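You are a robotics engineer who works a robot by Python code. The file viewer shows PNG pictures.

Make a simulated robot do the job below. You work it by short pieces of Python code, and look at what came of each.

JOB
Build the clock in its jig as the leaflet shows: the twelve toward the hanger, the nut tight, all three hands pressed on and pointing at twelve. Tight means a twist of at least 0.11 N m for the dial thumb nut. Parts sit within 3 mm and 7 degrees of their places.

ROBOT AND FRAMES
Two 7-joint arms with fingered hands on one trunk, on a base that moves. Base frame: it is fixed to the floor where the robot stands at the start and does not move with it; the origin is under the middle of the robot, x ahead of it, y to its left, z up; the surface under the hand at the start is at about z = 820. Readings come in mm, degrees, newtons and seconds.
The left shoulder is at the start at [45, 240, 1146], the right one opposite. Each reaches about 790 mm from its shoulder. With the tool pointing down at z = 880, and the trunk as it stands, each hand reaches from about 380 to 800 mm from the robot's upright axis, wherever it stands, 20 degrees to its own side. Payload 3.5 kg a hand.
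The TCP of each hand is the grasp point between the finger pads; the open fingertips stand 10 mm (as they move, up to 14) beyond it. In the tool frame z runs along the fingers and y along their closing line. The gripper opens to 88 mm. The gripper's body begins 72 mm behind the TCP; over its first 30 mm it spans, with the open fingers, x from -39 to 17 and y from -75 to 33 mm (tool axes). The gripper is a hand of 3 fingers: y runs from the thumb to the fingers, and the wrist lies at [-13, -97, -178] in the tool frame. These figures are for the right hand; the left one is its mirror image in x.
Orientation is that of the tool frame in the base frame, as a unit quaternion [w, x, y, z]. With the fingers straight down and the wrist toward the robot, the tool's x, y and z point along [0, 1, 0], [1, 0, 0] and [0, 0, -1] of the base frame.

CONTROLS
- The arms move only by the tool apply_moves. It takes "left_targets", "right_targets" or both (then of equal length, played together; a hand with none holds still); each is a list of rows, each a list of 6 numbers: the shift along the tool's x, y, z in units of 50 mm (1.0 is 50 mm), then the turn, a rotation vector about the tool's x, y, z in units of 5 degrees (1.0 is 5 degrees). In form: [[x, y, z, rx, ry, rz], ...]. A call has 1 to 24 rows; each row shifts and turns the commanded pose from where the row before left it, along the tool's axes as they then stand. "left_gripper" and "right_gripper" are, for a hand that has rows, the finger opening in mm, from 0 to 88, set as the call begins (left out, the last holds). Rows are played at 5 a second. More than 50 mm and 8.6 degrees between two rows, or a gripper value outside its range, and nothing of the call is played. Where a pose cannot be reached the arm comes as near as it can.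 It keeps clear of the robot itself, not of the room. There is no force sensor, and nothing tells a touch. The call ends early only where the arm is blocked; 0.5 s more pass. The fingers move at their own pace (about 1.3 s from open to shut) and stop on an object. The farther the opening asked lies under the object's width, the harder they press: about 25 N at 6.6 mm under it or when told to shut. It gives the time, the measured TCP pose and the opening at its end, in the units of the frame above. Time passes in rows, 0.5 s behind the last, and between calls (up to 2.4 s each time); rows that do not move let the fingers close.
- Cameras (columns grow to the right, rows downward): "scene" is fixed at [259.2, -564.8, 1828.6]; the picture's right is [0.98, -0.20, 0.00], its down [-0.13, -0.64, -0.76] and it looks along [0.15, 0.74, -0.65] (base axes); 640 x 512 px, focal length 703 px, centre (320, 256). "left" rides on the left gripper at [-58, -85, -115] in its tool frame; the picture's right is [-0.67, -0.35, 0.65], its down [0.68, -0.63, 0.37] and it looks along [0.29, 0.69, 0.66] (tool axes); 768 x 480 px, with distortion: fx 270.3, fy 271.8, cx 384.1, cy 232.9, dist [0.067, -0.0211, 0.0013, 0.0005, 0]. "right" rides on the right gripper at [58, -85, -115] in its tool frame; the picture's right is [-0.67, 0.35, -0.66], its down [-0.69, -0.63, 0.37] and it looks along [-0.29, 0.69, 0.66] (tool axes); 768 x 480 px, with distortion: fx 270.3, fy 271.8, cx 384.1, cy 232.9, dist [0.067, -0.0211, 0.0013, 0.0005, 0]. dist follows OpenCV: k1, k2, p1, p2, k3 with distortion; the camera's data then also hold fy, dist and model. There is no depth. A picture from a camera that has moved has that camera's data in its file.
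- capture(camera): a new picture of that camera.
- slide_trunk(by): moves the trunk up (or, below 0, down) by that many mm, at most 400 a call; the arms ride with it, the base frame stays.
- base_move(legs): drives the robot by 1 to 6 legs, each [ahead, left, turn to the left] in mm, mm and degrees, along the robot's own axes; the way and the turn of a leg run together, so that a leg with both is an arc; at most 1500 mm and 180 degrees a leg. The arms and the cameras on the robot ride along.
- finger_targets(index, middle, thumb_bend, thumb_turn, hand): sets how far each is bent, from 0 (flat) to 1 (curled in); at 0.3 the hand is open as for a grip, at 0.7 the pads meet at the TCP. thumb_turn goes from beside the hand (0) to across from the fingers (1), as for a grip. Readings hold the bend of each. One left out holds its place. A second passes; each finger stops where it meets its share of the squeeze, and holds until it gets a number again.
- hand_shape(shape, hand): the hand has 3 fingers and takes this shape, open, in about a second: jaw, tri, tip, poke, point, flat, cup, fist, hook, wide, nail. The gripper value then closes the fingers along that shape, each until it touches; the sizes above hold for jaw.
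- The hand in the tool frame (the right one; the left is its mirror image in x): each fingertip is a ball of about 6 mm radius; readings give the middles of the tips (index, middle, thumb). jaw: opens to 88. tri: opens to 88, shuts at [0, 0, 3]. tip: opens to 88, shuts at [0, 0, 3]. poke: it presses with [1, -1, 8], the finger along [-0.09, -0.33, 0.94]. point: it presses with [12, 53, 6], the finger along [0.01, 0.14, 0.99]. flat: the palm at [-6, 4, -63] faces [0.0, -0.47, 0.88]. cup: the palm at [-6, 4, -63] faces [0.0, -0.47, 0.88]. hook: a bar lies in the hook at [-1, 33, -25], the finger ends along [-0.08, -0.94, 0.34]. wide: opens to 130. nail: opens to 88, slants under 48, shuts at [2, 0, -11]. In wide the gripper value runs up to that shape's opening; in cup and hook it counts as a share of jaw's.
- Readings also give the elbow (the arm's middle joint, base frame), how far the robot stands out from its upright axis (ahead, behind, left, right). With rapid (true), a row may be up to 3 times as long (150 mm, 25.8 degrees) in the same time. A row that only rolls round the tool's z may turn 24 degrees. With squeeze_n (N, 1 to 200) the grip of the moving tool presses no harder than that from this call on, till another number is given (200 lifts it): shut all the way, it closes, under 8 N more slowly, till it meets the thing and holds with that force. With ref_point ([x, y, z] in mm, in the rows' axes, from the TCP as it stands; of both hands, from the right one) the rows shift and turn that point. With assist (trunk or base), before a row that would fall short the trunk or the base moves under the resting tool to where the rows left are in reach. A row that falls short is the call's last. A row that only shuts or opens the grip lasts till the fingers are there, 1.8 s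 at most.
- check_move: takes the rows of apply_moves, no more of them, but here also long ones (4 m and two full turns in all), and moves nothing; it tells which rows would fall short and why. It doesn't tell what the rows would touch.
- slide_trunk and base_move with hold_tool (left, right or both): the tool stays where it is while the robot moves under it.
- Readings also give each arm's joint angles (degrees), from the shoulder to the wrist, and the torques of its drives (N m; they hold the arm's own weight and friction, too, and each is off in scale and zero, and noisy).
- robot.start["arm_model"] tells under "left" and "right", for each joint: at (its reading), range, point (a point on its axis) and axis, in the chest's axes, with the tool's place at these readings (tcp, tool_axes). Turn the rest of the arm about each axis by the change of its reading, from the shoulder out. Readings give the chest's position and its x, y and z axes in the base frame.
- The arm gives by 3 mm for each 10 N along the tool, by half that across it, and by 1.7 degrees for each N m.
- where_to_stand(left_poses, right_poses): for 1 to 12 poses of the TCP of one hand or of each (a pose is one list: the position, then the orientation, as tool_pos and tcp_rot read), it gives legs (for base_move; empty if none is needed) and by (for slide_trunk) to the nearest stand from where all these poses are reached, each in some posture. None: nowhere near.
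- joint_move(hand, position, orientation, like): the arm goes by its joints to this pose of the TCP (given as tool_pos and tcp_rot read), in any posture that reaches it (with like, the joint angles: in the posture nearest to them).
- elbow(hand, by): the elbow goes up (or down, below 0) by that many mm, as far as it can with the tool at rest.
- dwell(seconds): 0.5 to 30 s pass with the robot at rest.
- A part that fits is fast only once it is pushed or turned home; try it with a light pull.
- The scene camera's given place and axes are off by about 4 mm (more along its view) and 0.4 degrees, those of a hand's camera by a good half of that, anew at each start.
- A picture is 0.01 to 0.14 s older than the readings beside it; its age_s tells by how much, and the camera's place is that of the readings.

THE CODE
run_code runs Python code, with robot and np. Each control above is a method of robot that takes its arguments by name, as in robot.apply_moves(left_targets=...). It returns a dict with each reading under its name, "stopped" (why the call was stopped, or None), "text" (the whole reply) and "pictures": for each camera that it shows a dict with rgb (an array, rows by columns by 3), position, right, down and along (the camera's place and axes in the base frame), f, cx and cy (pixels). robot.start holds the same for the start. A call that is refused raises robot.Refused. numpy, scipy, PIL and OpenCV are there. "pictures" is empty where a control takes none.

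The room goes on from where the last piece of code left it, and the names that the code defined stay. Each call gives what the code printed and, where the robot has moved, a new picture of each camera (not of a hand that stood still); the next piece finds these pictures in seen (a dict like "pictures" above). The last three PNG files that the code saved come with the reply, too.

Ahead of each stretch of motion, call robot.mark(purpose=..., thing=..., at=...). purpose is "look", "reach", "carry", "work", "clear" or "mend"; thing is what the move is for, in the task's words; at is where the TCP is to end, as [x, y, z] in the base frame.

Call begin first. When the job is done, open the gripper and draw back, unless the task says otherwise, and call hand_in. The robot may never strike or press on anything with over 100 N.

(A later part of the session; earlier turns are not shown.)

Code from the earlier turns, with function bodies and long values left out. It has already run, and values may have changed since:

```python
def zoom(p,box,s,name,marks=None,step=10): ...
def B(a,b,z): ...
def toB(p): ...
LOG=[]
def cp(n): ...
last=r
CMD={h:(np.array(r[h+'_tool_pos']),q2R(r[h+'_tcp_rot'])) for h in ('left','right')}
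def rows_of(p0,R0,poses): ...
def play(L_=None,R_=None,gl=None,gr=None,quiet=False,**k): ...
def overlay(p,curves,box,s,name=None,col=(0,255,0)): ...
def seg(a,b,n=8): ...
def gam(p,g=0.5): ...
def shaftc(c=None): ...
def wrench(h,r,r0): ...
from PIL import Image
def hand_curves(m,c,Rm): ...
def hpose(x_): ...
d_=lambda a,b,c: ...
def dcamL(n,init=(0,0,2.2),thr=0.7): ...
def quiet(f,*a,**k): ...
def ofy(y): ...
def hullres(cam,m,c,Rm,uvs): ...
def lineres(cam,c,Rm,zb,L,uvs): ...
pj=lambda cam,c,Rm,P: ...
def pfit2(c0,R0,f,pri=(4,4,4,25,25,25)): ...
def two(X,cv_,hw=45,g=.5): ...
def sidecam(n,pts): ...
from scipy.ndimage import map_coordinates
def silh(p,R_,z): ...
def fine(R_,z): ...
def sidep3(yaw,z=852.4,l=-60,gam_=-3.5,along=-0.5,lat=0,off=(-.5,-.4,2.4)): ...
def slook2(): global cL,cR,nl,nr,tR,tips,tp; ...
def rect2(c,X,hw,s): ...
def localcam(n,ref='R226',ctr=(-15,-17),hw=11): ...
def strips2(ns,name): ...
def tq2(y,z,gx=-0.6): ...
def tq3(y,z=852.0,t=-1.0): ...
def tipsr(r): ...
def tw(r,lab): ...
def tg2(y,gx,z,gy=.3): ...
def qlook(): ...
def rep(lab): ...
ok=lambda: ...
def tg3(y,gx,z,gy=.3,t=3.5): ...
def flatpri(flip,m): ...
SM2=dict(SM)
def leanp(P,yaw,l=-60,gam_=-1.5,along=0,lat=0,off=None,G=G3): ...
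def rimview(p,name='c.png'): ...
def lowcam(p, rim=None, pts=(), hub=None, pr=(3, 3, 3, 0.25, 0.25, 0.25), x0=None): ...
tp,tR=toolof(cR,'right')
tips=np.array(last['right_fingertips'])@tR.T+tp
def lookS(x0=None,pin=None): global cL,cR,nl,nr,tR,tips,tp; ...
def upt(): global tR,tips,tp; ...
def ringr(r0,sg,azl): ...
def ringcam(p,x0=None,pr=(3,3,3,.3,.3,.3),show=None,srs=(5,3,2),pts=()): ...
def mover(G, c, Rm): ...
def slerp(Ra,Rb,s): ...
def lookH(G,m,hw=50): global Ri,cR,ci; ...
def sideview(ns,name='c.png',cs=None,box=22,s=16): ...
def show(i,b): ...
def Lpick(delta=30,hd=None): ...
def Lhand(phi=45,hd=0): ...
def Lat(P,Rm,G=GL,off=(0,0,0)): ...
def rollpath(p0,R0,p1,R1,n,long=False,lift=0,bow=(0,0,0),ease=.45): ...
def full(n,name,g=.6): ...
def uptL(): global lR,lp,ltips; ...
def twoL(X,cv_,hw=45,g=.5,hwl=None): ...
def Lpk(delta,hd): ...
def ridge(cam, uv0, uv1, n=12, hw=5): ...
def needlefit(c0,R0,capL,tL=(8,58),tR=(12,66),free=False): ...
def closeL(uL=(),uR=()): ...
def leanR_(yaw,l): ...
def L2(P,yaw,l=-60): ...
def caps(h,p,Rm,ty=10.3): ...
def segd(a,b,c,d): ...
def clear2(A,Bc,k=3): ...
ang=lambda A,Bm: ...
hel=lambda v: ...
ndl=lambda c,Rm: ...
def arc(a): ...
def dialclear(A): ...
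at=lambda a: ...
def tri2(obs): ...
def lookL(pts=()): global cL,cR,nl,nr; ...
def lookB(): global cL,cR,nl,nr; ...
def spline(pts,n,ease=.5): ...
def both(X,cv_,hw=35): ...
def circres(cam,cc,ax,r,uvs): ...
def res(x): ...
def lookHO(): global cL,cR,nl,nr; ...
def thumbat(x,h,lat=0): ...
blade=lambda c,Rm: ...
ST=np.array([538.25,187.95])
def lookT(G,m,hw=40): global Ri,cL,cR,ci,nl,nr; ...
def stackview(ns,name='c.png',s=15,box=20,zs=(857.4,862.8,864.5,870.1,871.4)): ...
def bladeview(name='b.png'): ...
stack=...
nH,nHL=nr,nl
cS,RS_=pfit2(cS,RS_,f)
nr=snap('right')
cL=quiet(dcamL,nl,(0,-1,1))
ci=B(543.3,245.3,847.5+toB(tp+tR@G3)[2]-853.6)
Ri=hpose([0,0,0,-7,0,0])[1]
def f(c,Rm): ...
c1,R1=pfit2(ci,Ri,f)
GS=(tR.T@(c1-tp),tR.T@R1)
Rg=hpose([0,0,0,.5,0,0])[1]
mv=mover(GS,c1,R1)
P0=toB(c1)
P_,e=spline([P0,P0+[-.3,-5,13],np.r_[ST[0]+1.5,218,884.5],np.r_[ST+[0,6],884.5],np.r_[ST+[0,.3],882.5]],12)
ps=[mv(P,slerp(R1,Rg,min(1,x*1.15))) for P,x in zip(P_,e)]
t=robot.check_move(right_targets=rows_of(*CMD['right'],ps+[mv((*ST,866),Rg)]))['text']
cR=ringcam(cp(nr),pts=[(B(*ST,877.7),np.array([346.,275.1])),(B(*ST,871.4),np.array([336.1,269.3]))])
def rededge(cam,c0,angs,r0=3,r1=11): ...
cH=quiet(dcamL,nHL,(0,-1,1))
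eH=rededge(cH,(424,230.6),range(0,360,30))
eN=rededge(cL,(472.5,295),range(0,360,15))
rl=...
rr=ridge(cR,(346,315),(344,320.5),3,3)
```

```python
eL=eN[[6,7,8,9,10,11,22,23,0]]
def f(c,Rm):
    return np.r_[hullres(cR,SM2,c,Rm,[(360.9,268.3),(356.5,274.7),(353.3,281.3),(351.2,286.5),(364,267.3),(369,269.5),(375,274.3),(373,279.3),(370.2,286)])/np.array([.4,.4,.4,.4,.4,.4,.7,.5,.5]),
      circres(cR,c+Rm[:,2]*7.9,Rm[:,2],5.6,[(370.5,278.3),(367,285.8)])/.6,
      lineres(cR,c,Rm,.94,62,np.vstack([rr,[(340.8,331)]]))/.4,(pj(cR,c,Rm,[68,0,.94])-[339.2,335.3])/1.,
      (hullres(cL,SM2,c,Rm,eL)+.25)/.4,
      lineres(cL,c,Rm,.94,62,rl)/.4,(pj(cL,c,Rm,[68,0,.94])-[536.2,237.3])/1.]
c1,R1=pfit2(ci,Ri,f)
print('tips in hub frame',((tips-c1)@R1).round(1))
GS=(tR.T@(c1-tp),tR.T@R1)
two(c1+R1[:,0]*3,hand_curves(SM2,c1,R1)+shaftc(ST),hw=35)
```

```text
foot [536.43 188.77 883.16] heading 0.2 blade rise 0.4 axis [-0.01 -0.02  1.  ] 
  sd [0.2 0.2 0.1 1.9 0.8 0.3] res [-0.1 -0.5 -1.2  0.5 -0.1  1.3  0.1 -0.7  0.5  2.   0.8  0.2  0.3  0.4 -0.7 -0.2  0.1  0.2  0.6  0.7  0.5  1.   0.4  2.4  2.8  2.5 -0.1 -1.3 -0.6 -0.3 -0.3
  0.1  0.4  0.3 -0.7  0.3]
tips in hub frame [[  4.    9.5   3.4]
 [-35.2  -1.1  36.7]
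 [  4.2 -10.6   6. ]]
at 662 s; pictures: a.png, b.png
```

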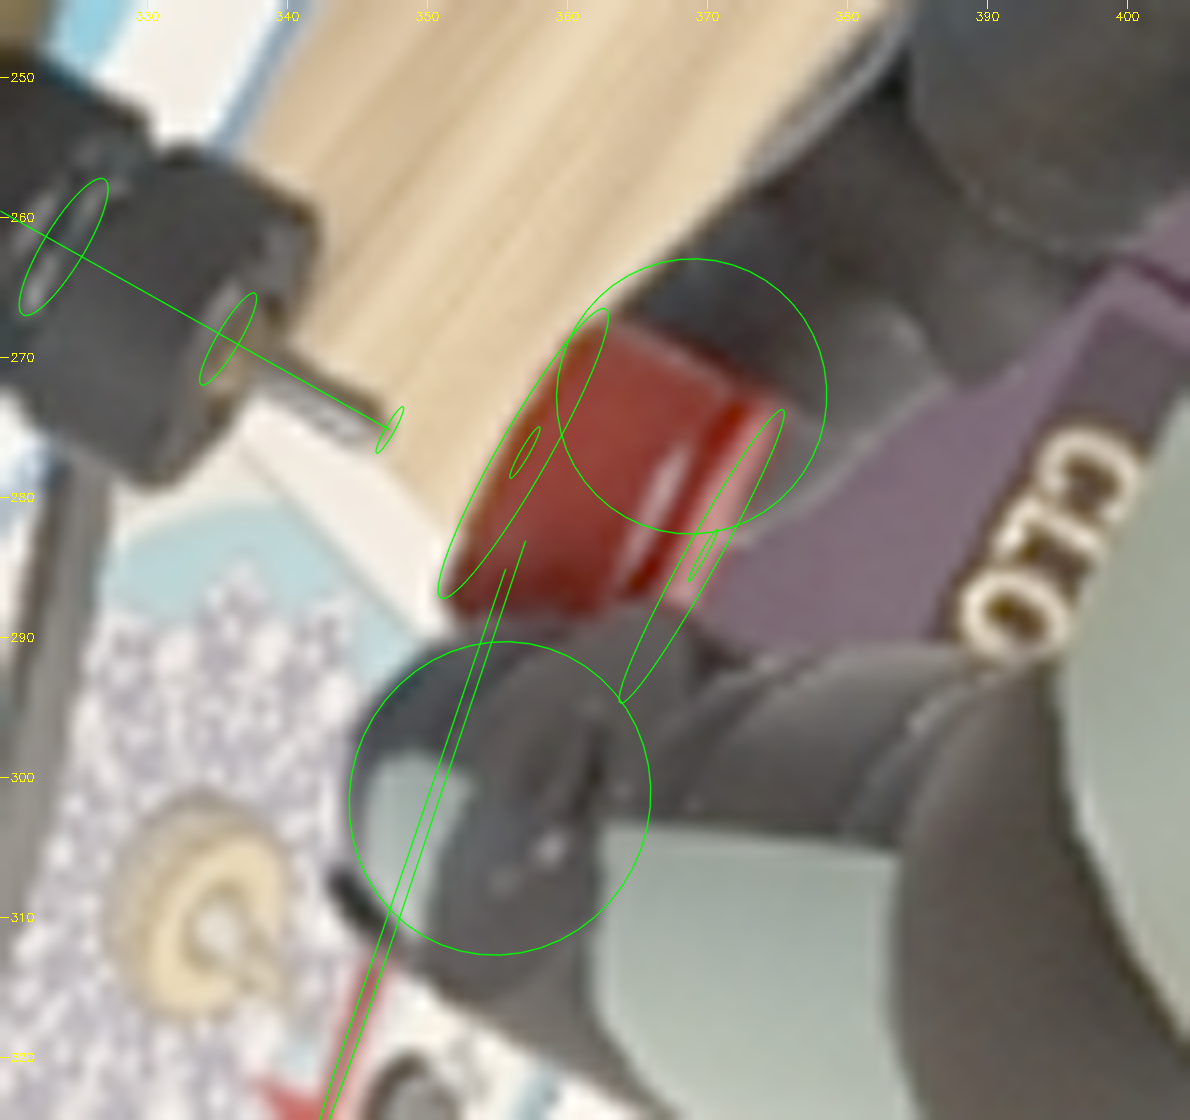

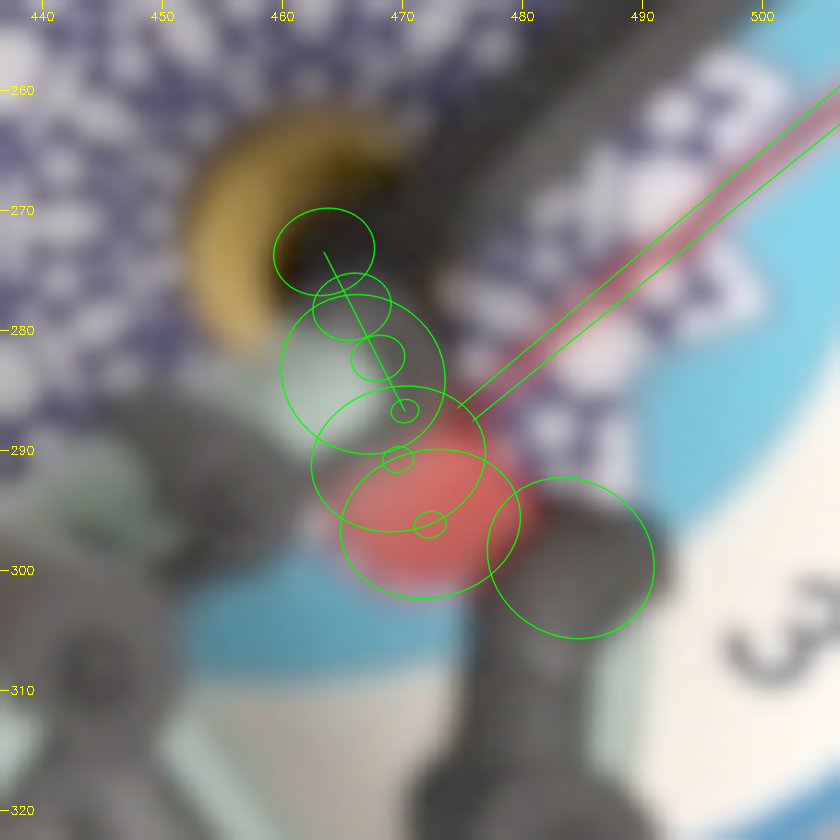

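```python
c1=B(536.65,188.65,883.1);R1=hpose([0,0,0,.2,0,0])[1];GS=(tR.T@(c1-tp),tR.T@R1);mv=mover(GS,c1,R1)
play(R_=[mv((*(toB(c1)[:2]+(ST-toB(c1)[:2])*s),z),slerp(R1,Rg,s)) for s,z in ((.5,882.4),(.9,881.2),(1,880),(1,879.3))])
lookT(GS,SM2,35)
def fitS(show=True):
    uv=pj(cL,ci,Ri,[0,0,7.9]);e_=rededge(cL,uv,[90,105,120,135,150,165,330,345,0]);print('top edges',hullres(cL,SM2,ci,Ri,e_).round(2))
    a=[pj(cL,ci,Ri,[t,0,.94]) for t in (9,13,32,46,58,62)];rl=np.vstack([ridge(cL,a[0],a[1],2,3),ridge(cL,a[2],a[3],4,3.5),ridge(cL,a[4],a[5],2,3)]);print('needle',lineres(cL,ci,Ri,.94,62,rl).round(2))
    return e_,rl
eL,rl=fitS()
Image.fromarray(zoom(gam(cR,.45),(333,258,383,295),22,None)).save('c.png')
```

```text
t 662.8 chest [23.4, 128.6, 1149.8]
right [428.1 378.7 888.5] B [539.45 188.87 888.5 ] err [ 0.   -0.14  0.54] rot err [-0.1  -0.17  0.07] w 7.8 
   q [77.9, 31.4, -88.3, 111.5, 18.4, -62.6, 28.9] el [456.4, -21.4, 1069.8] tips [[0.9, 7.7, 4.0], [-7.1, -3.4, -46.7], [0.9, -12.6, 2.7]]
ringcam [ 0.56  0.09 -1.4   0.1  -0.08 -0.01] n 267 mad 0.35 sd [0.45 0.59 0.1 ]
R309 L262 idx [542.62 197.8  883.41] thumb [543.05 177.59 885.68] G3 [542.45 190.06 885.51] cmd-true [-0.67 -1.13  1.17] [[0.9, 7.7, 4.0], [-7.1, -3.4, -46.7], [0.9, -12.6, 2.7]] 7.8
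foot [538.95 188.15 879.75] heading 0.7 blade rise -0.0 axis [0. 0. 1.]
top edges [-0.14 -0.43 -0.35 -0.31 -0.04  0.05  0.41  0.4   0.22]
needle [-0.39 -0.73  0.04 -0.    0.12  0.19  0.43  0.44]
at 663 s; pictures: scene, right, a.png, b.png, c.png
```

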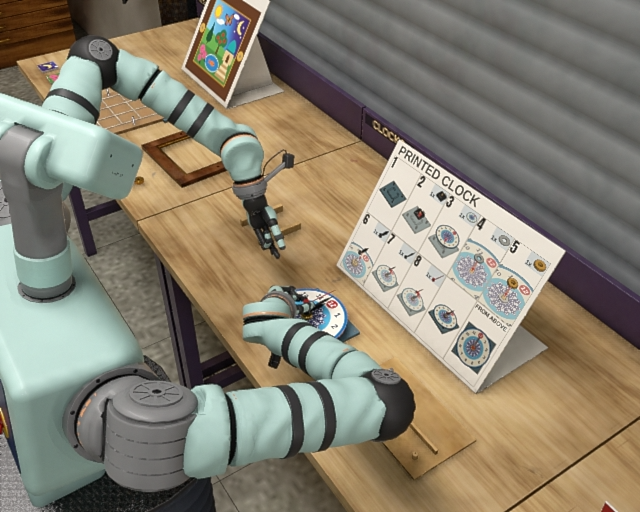

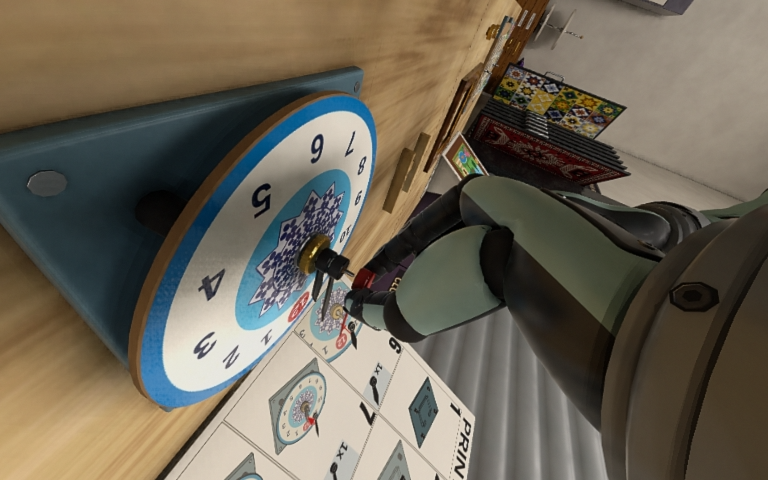

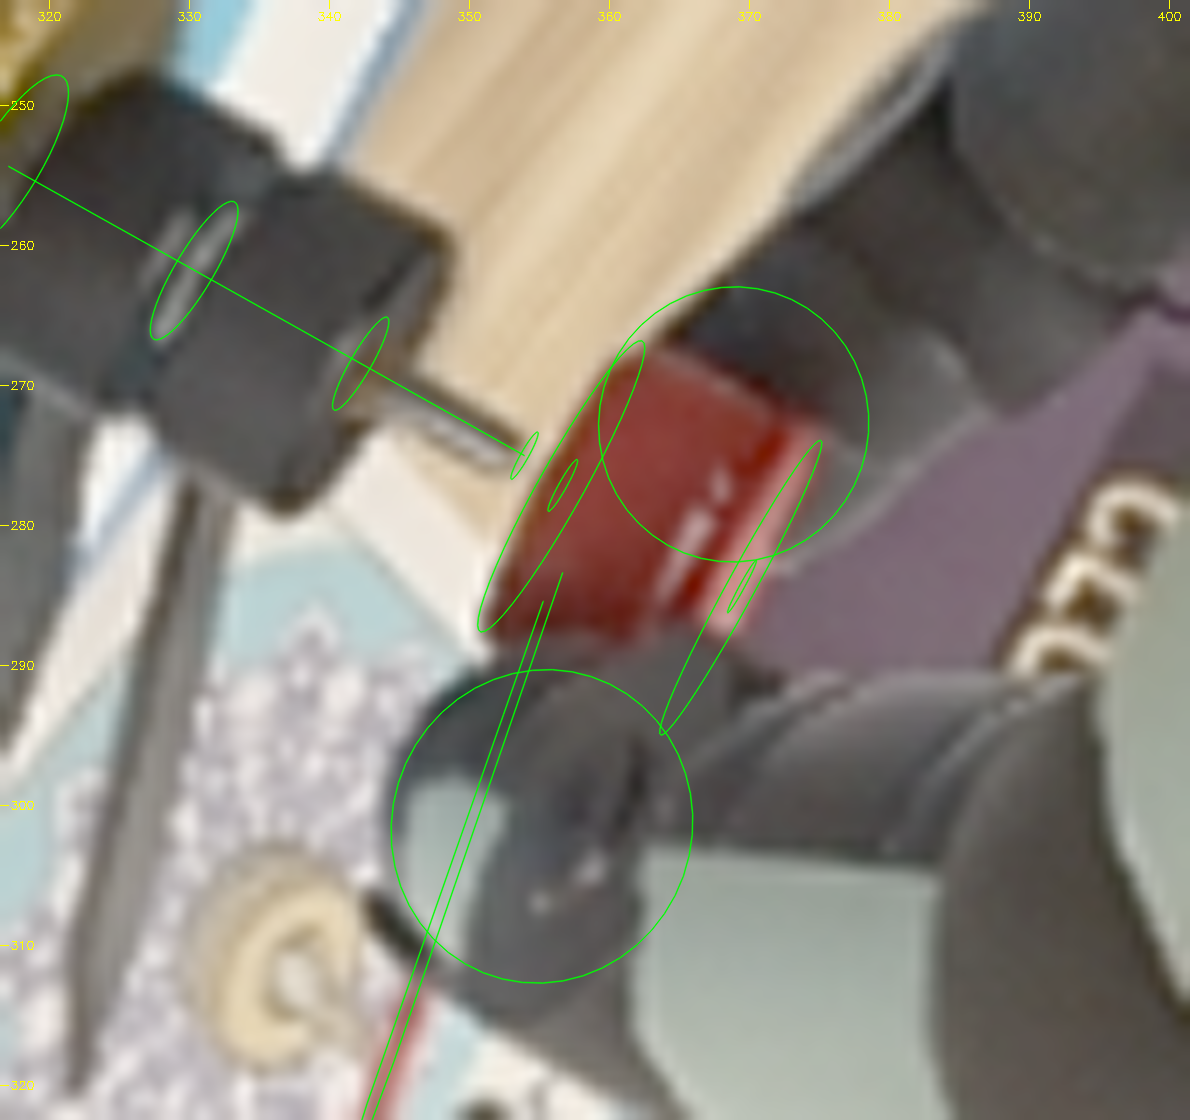

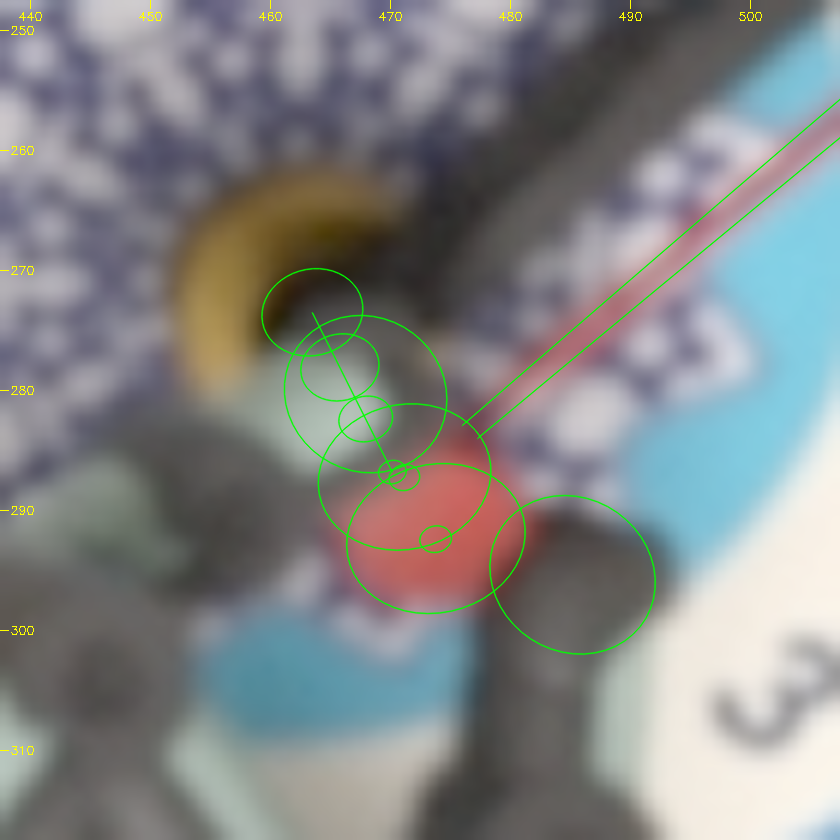

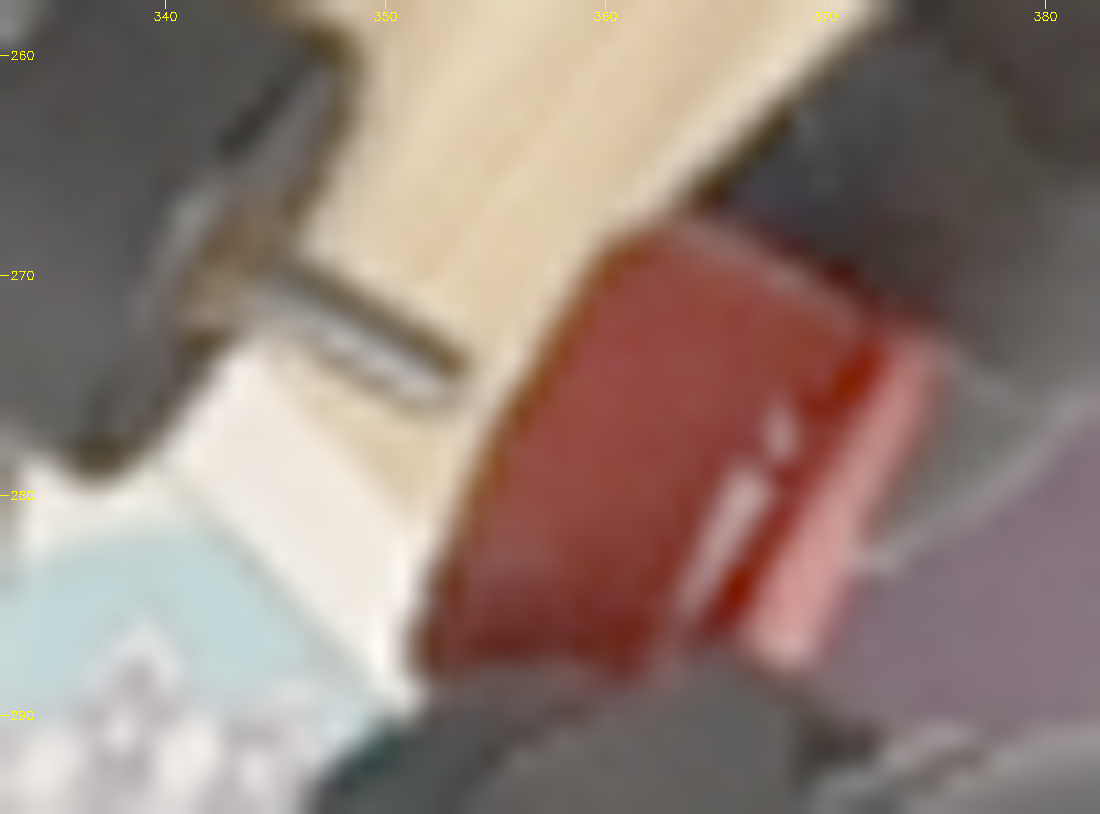

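```python
r0=last;T2=ST+[-.65,-.2]
robot.mark(purpose='work',thing='second hand (thread it on the pin)',at=[float(v) for v in mv((*T2,872),Rg)[0]])
play(R_=[mv((*T2,z),Rg) for z in (878.7,878.0)])
lookT(GS,SM2,35);print(wrench('right',last,r0).round(1))
eL,rl=fitS()
Image.fromarray(zoom(gam(cR,.45),(333,258,383,295),22,None)).save('c.png')
```

```text
t 663.8 chest [23.4, 128.6, 1149.8]
right [427.3 377.5 885.3] B [538.26 188.06 885.3 ] err [-0.27 -0.91 -1.36] rot err [-0.04 -0.16 -0.02] w 7.0 
   q [77.6, 31.4, -88.4, 111.6, 18.1, -62.8, 29.0] el [453.2, -20.8, 1066.4] tips [[1.1, 7.4, 4.4], [-7.1, -3.4, -46.7], [0.4, -12.6, 2.5]]
ringcam [ 0.16  0.56 -1.51  0.05  0.03  0.01] n 261 mad 0.36 sd [0.45 0.6  0.1 ]
R310 L263 idx [541.64 196.76 881.32] thumb [541.85 176.91 884.47] G3 [541.19 189.33 883.77] cmd-true [-0.06 -0.6   1.62] [[1.1, 7.4, 4.4], [-7.1, -3.4, -46.7], [0.4, -12.6, 2.5]] 7.0
foot [537.69 187.42 878.01] heading 0.7 blade rise -0.0 axis [0. 0. 1.]
[-0.3 -0.3  0.1]
top edges [1.3  1.16 1.4  1.17 0.87 0.49 0.04 0.22 0.7 ]
needle [ 0.14 -0.39 -0.52 -0.39 -0.51 -0.65 -1.05 -1.15]
at 664 s; pictures: scene, a.png, b.png, c.png
```

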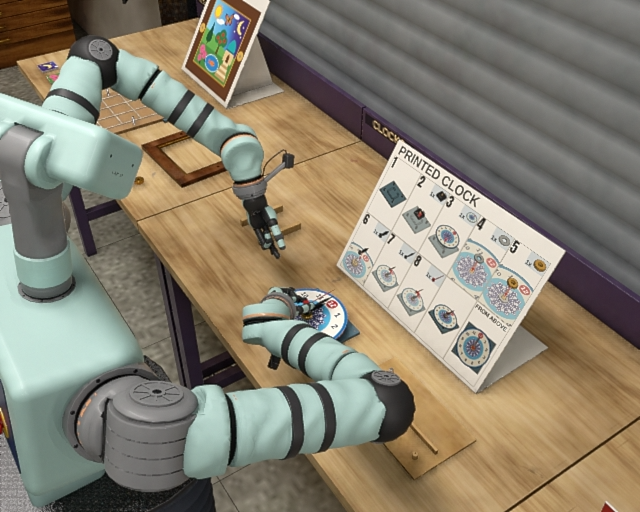

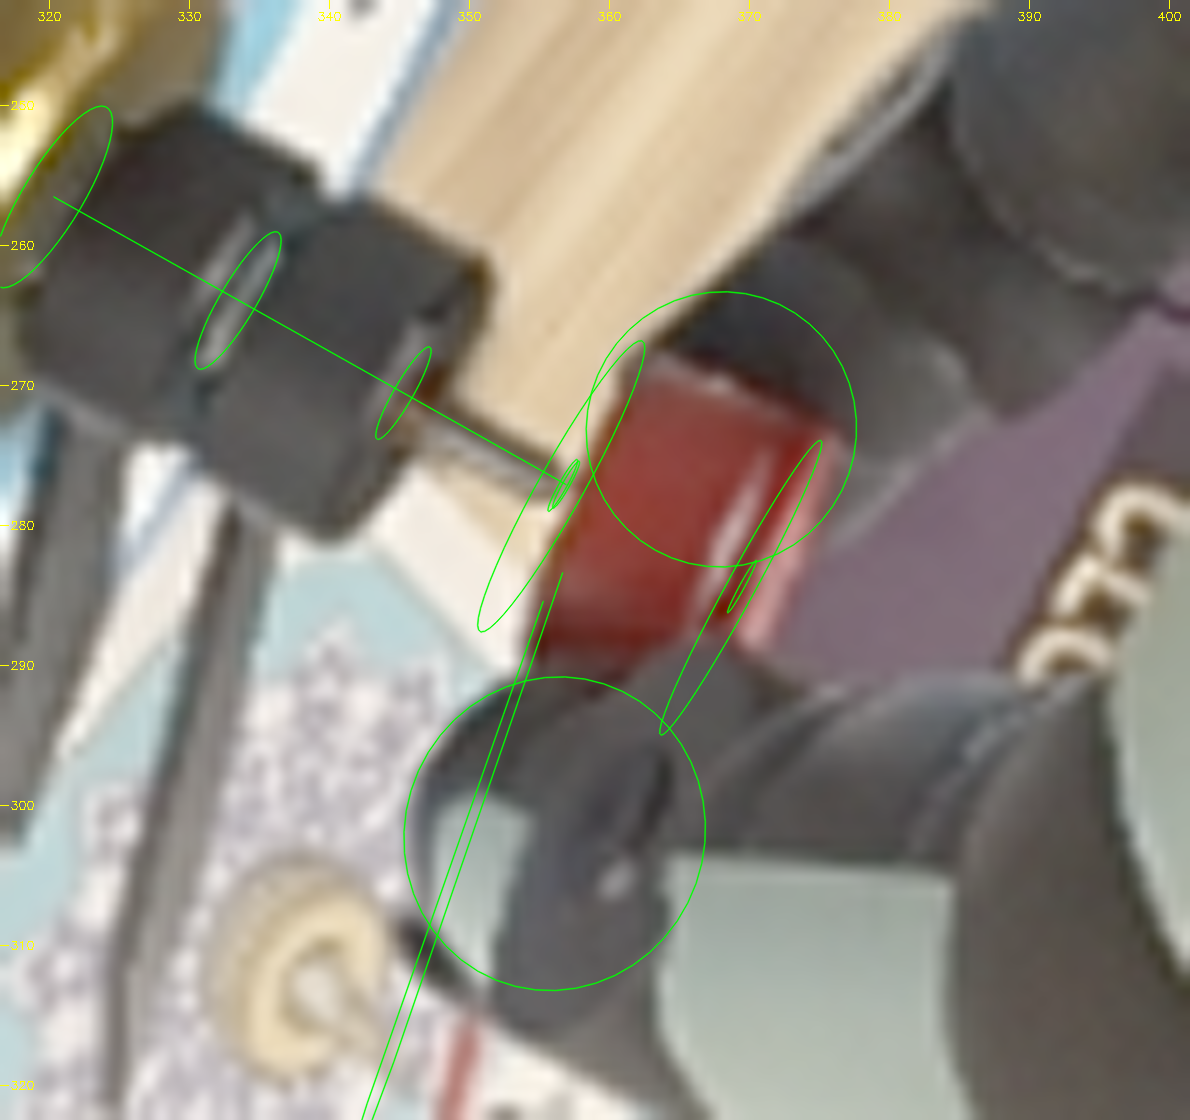

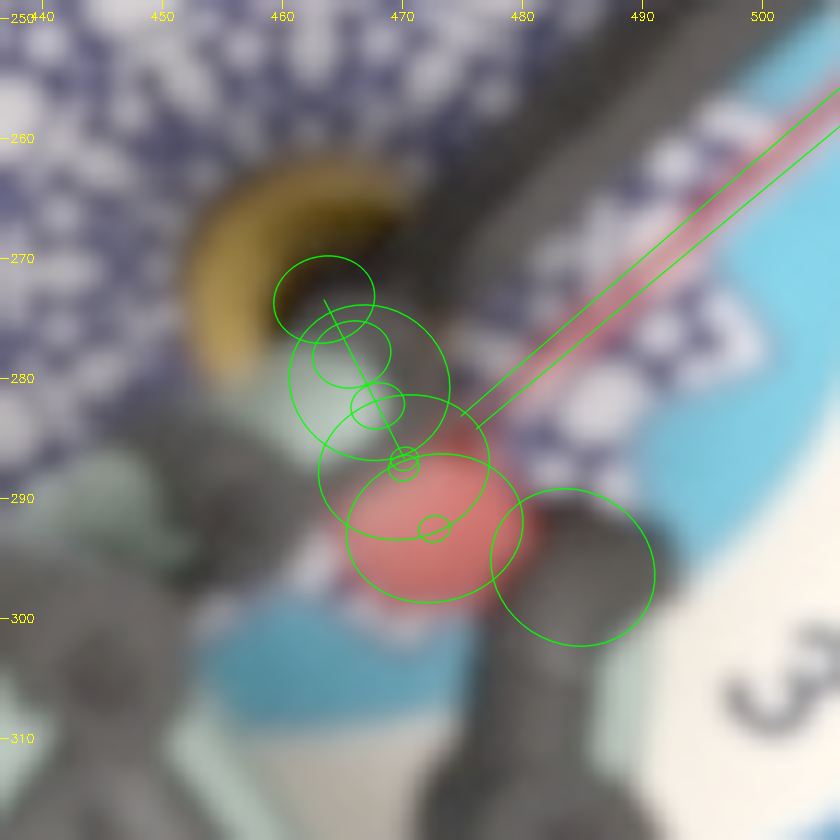

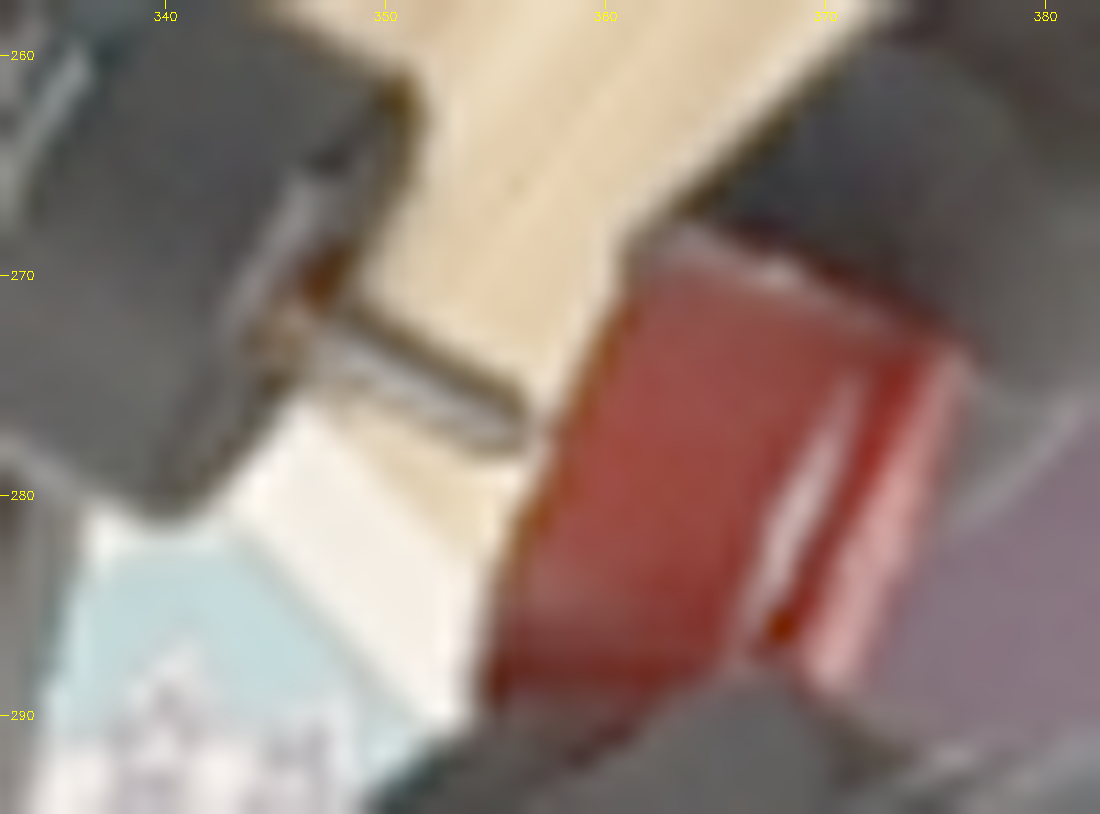

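```python
Image.fromarray(zoom(gam(cR,.45),(330,305,370,345),18,None)).save('a.png')
Image.fromarray(overlay(gam(cL,.7),hand_curves(SM2,ci,Ri)[:1],(480,215,560,290),11)).save('b.png')
print(last['right_bend'],LOG[-2]['right_bend'],LOG[-3]['right_bend'])
rr=ridge(cR,(349.5,317),(347.5,325),3,3);print(rr)
```

```text
[0.68, 0.98, 0.64, 1.0] [0.67, 0.98, 0.64, 1.0] [0.67, 0.98, 0.64, 1.0]
[[349.83 317.08]
 [348.84 321.08]
 [347.83 325.08]]
at 664 s; pictures: a.png, b.png
```

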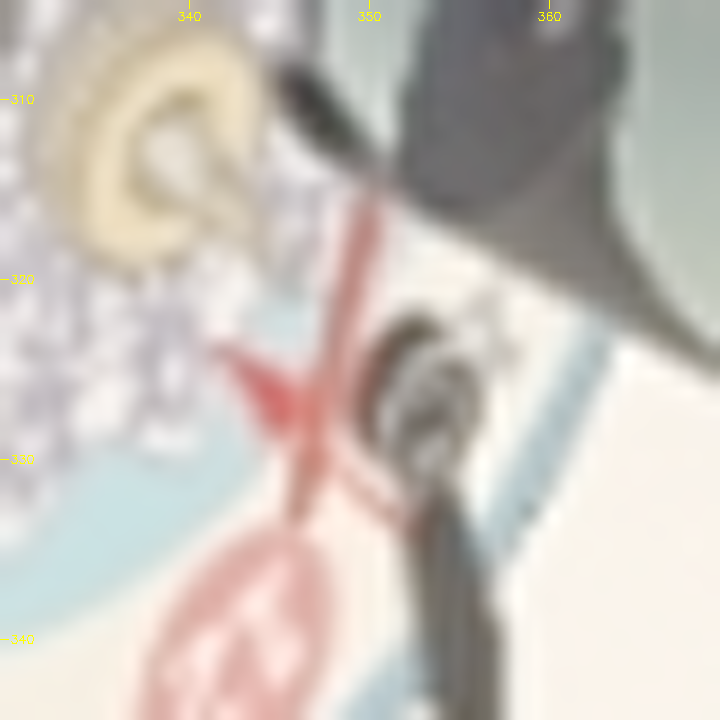

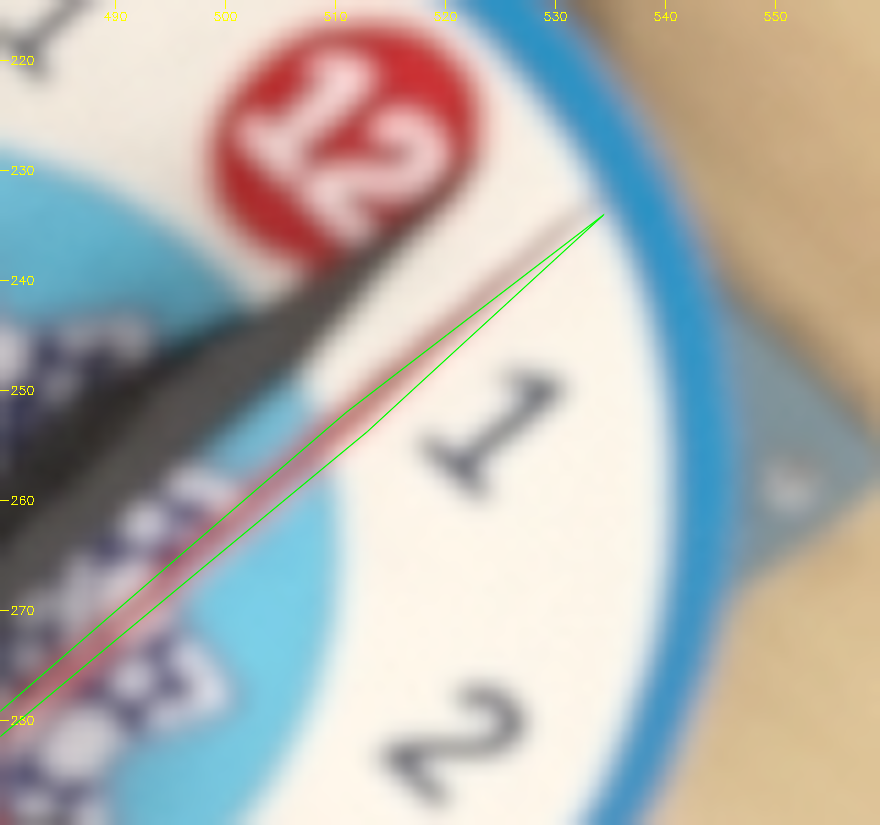

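```python
def f(c,Rm):
    return np.r_[hullres(cR,SM2,c,Rm,[(361,268.5),(359.7,273),(357.3,278.3),(355,283.5),(354,288.5),(364,267.6),(370,269.7),(376.6,274.5),(374.6,280.5),(372,287.5)])/np.array([.4,.4,.4,.4,.4,.4,.4,.8,.5,.5]),
      circres(cR,c+Rm[:,2]*7.9,Rm[:,2],5.6,[(372.8,278),(369.5,286.5)])/.6,
      lineres(cR,c,Rm,.94,62,np.vstack([rr,[(346.3,331.5)]]))/.4,(pj(cR,c,Rm,[68,0,.94])-[345.7,334.5])/1.,
      (hullres(cL,SM2,c,Rm,eL)-np.array([-.1]*6+[.5]*3))/.4,
      lineres(cL,c,Rm,.94,62,rl)/.4,(pj(cL,c,Rm,[68,0,.94])-[533.3,233])/1.]
c2,R2=pfit2(ci,Ri,f)
print('tips in hub frame',((tips-c2)@R2).round(1))
two(c2+R2[:,0]*3,hand_curves(SM2,c2,R2)+shaftc(ST),hw=35)
```

```text
foot [537.35 187.5  879.18] heading 3.7 blade rise 2.1 axis [-0.04  0.05  1.  ] 
  sd [0.2 0.3 0.1 1.7 0.8 0.3] res [ 3.  -0.3 -1.  -0.7  0.3  0.2  0.8 -0.1 -0.1  1.1  1.9  0.7  0.4  0.2  0.  -0.4 -0.  -1.4  1.1  0.6  1.2  0.7  0.  -0.6  0.7  1.   1.2 -0.7 -1.7 -0.7 -0.
  0.   0.  -0.   0.1 -0.7  0.8]
tips in hub frame [[  4.9   8.9   2.4]
 [-34.   -1.4  36.6]
 [  4.  -11.1   4.6]]
at 664 s; pictures: a.png, b.png
```

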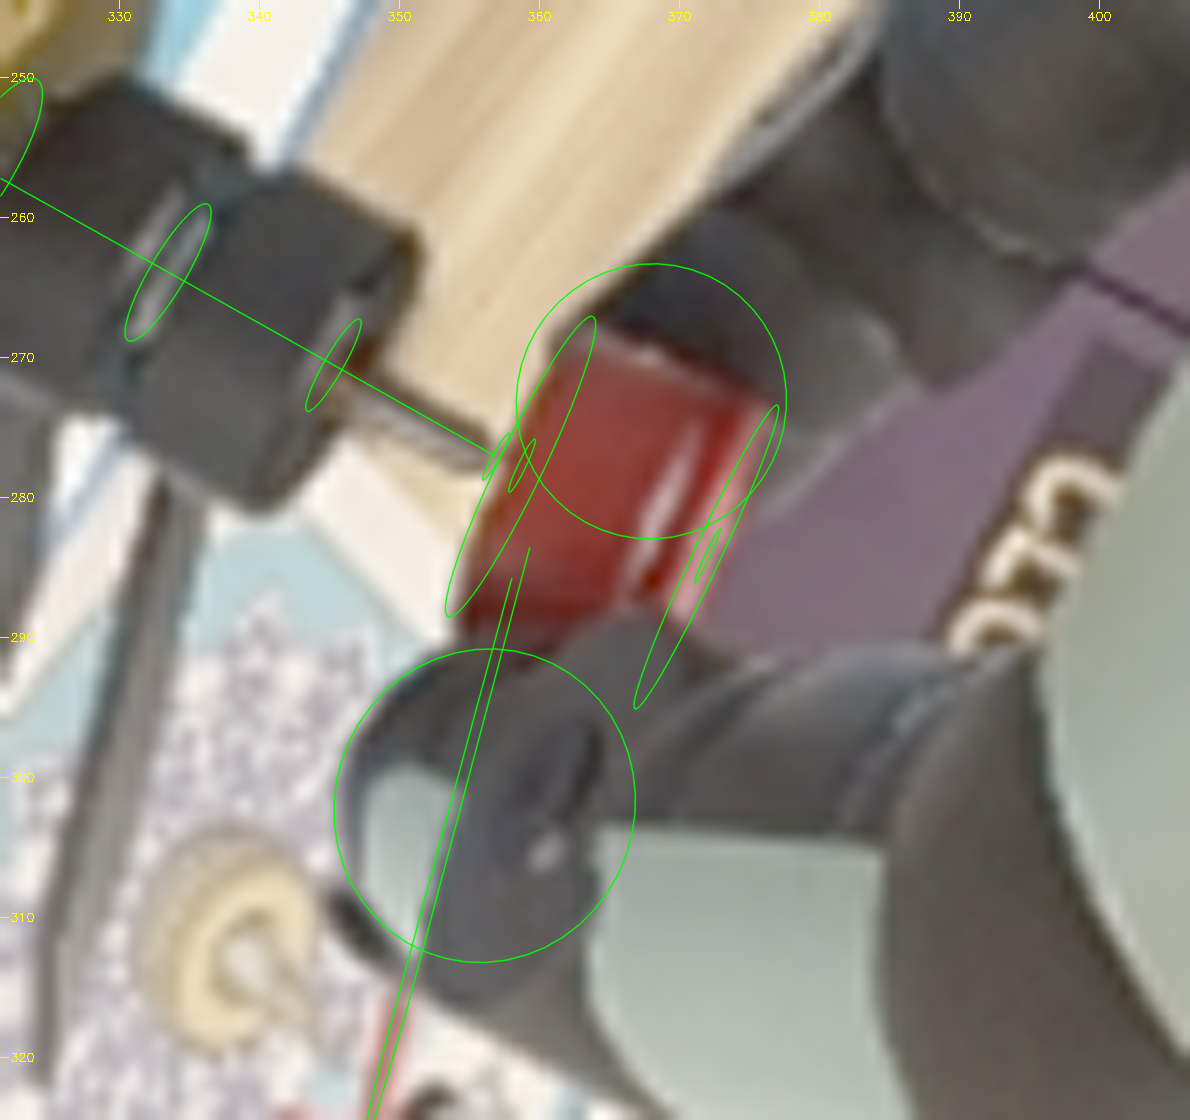

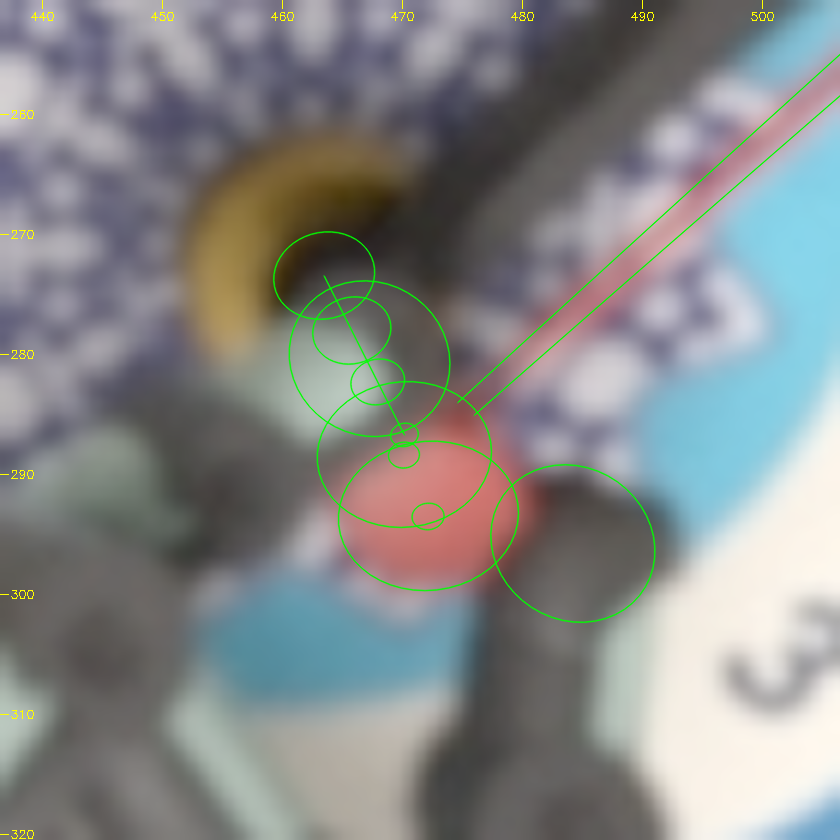

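```python
c1,R1=c2,R2;GS=(tR.T@(c1-tp),tR.T@R1);mv=mover(GS,c1,R1);r0=last
T2=ST+[-.15,-.2];P0=toB(c1)
play(R_=[mv((*(P0[:2]+(T2-P0[:2])*s),z),slerp(R1,Rg,s)) for s,z in ((.6,879.2),(1,879.0),(1,878.3),(1,877.2),(1,876))])
lookT(GS,SM2,35);print(wrench('right',last,r0).round(1))
eL,rl=fitS()
Image.fromarray(zoom(gam(cR,.45),(333,258,383,295),22,None)).save('c.png')
```

```text
t 665.1 chest [23.1, 128.4, 1150.2]
right [429.1 377.6 882.9] B [539.96 187.48 882.9 ] err [ 0.5  -1.11 -0.59] rot err [ 0.21  0.03 -0.09] w 5.8 
   q [76.0, 30.9, -87.3, 110.9, 17.7, -64.1, 32.8] el [449.4, -24.6, 1060.0] tips [[1.0, 6.3, 3.1], [-7.6, -3.0, -45.3], [1.0, -11.0, 2.0]]
ringcam [ 0.63  2.21 -1.25  0.01 -0.08  0.03] n 251 mad 0.33 sd [0.43 0.62 0.1 ]
R311 L264 idx [542.75 194.83 879.02] thumb [542.23 177.54 880.09] G3 [543.01 188.42 880.32] cmd-true [-0.87  0.13  1.81] [[1.0, 6.3, 3.1], [-7.6, -3.0, -45.3], [1.0, -11.0, 2.0]] 5.8
foot [538.91 187.03 875.8 ] heading 0.5 blade rise 0.0 axis [-0. -0.  1.]
[ 0.9 -0.   1.9]
top edges [ 3.35  3.04  2.76  2.18  1.33  0.28 -0.88 -0.17  0.46]
needle [1.32 0.93 1.61 1.39 1.49 1.55 1.44 1.41]
at 665 s; pictures: scene, right, a.png, b.png, c.png
```

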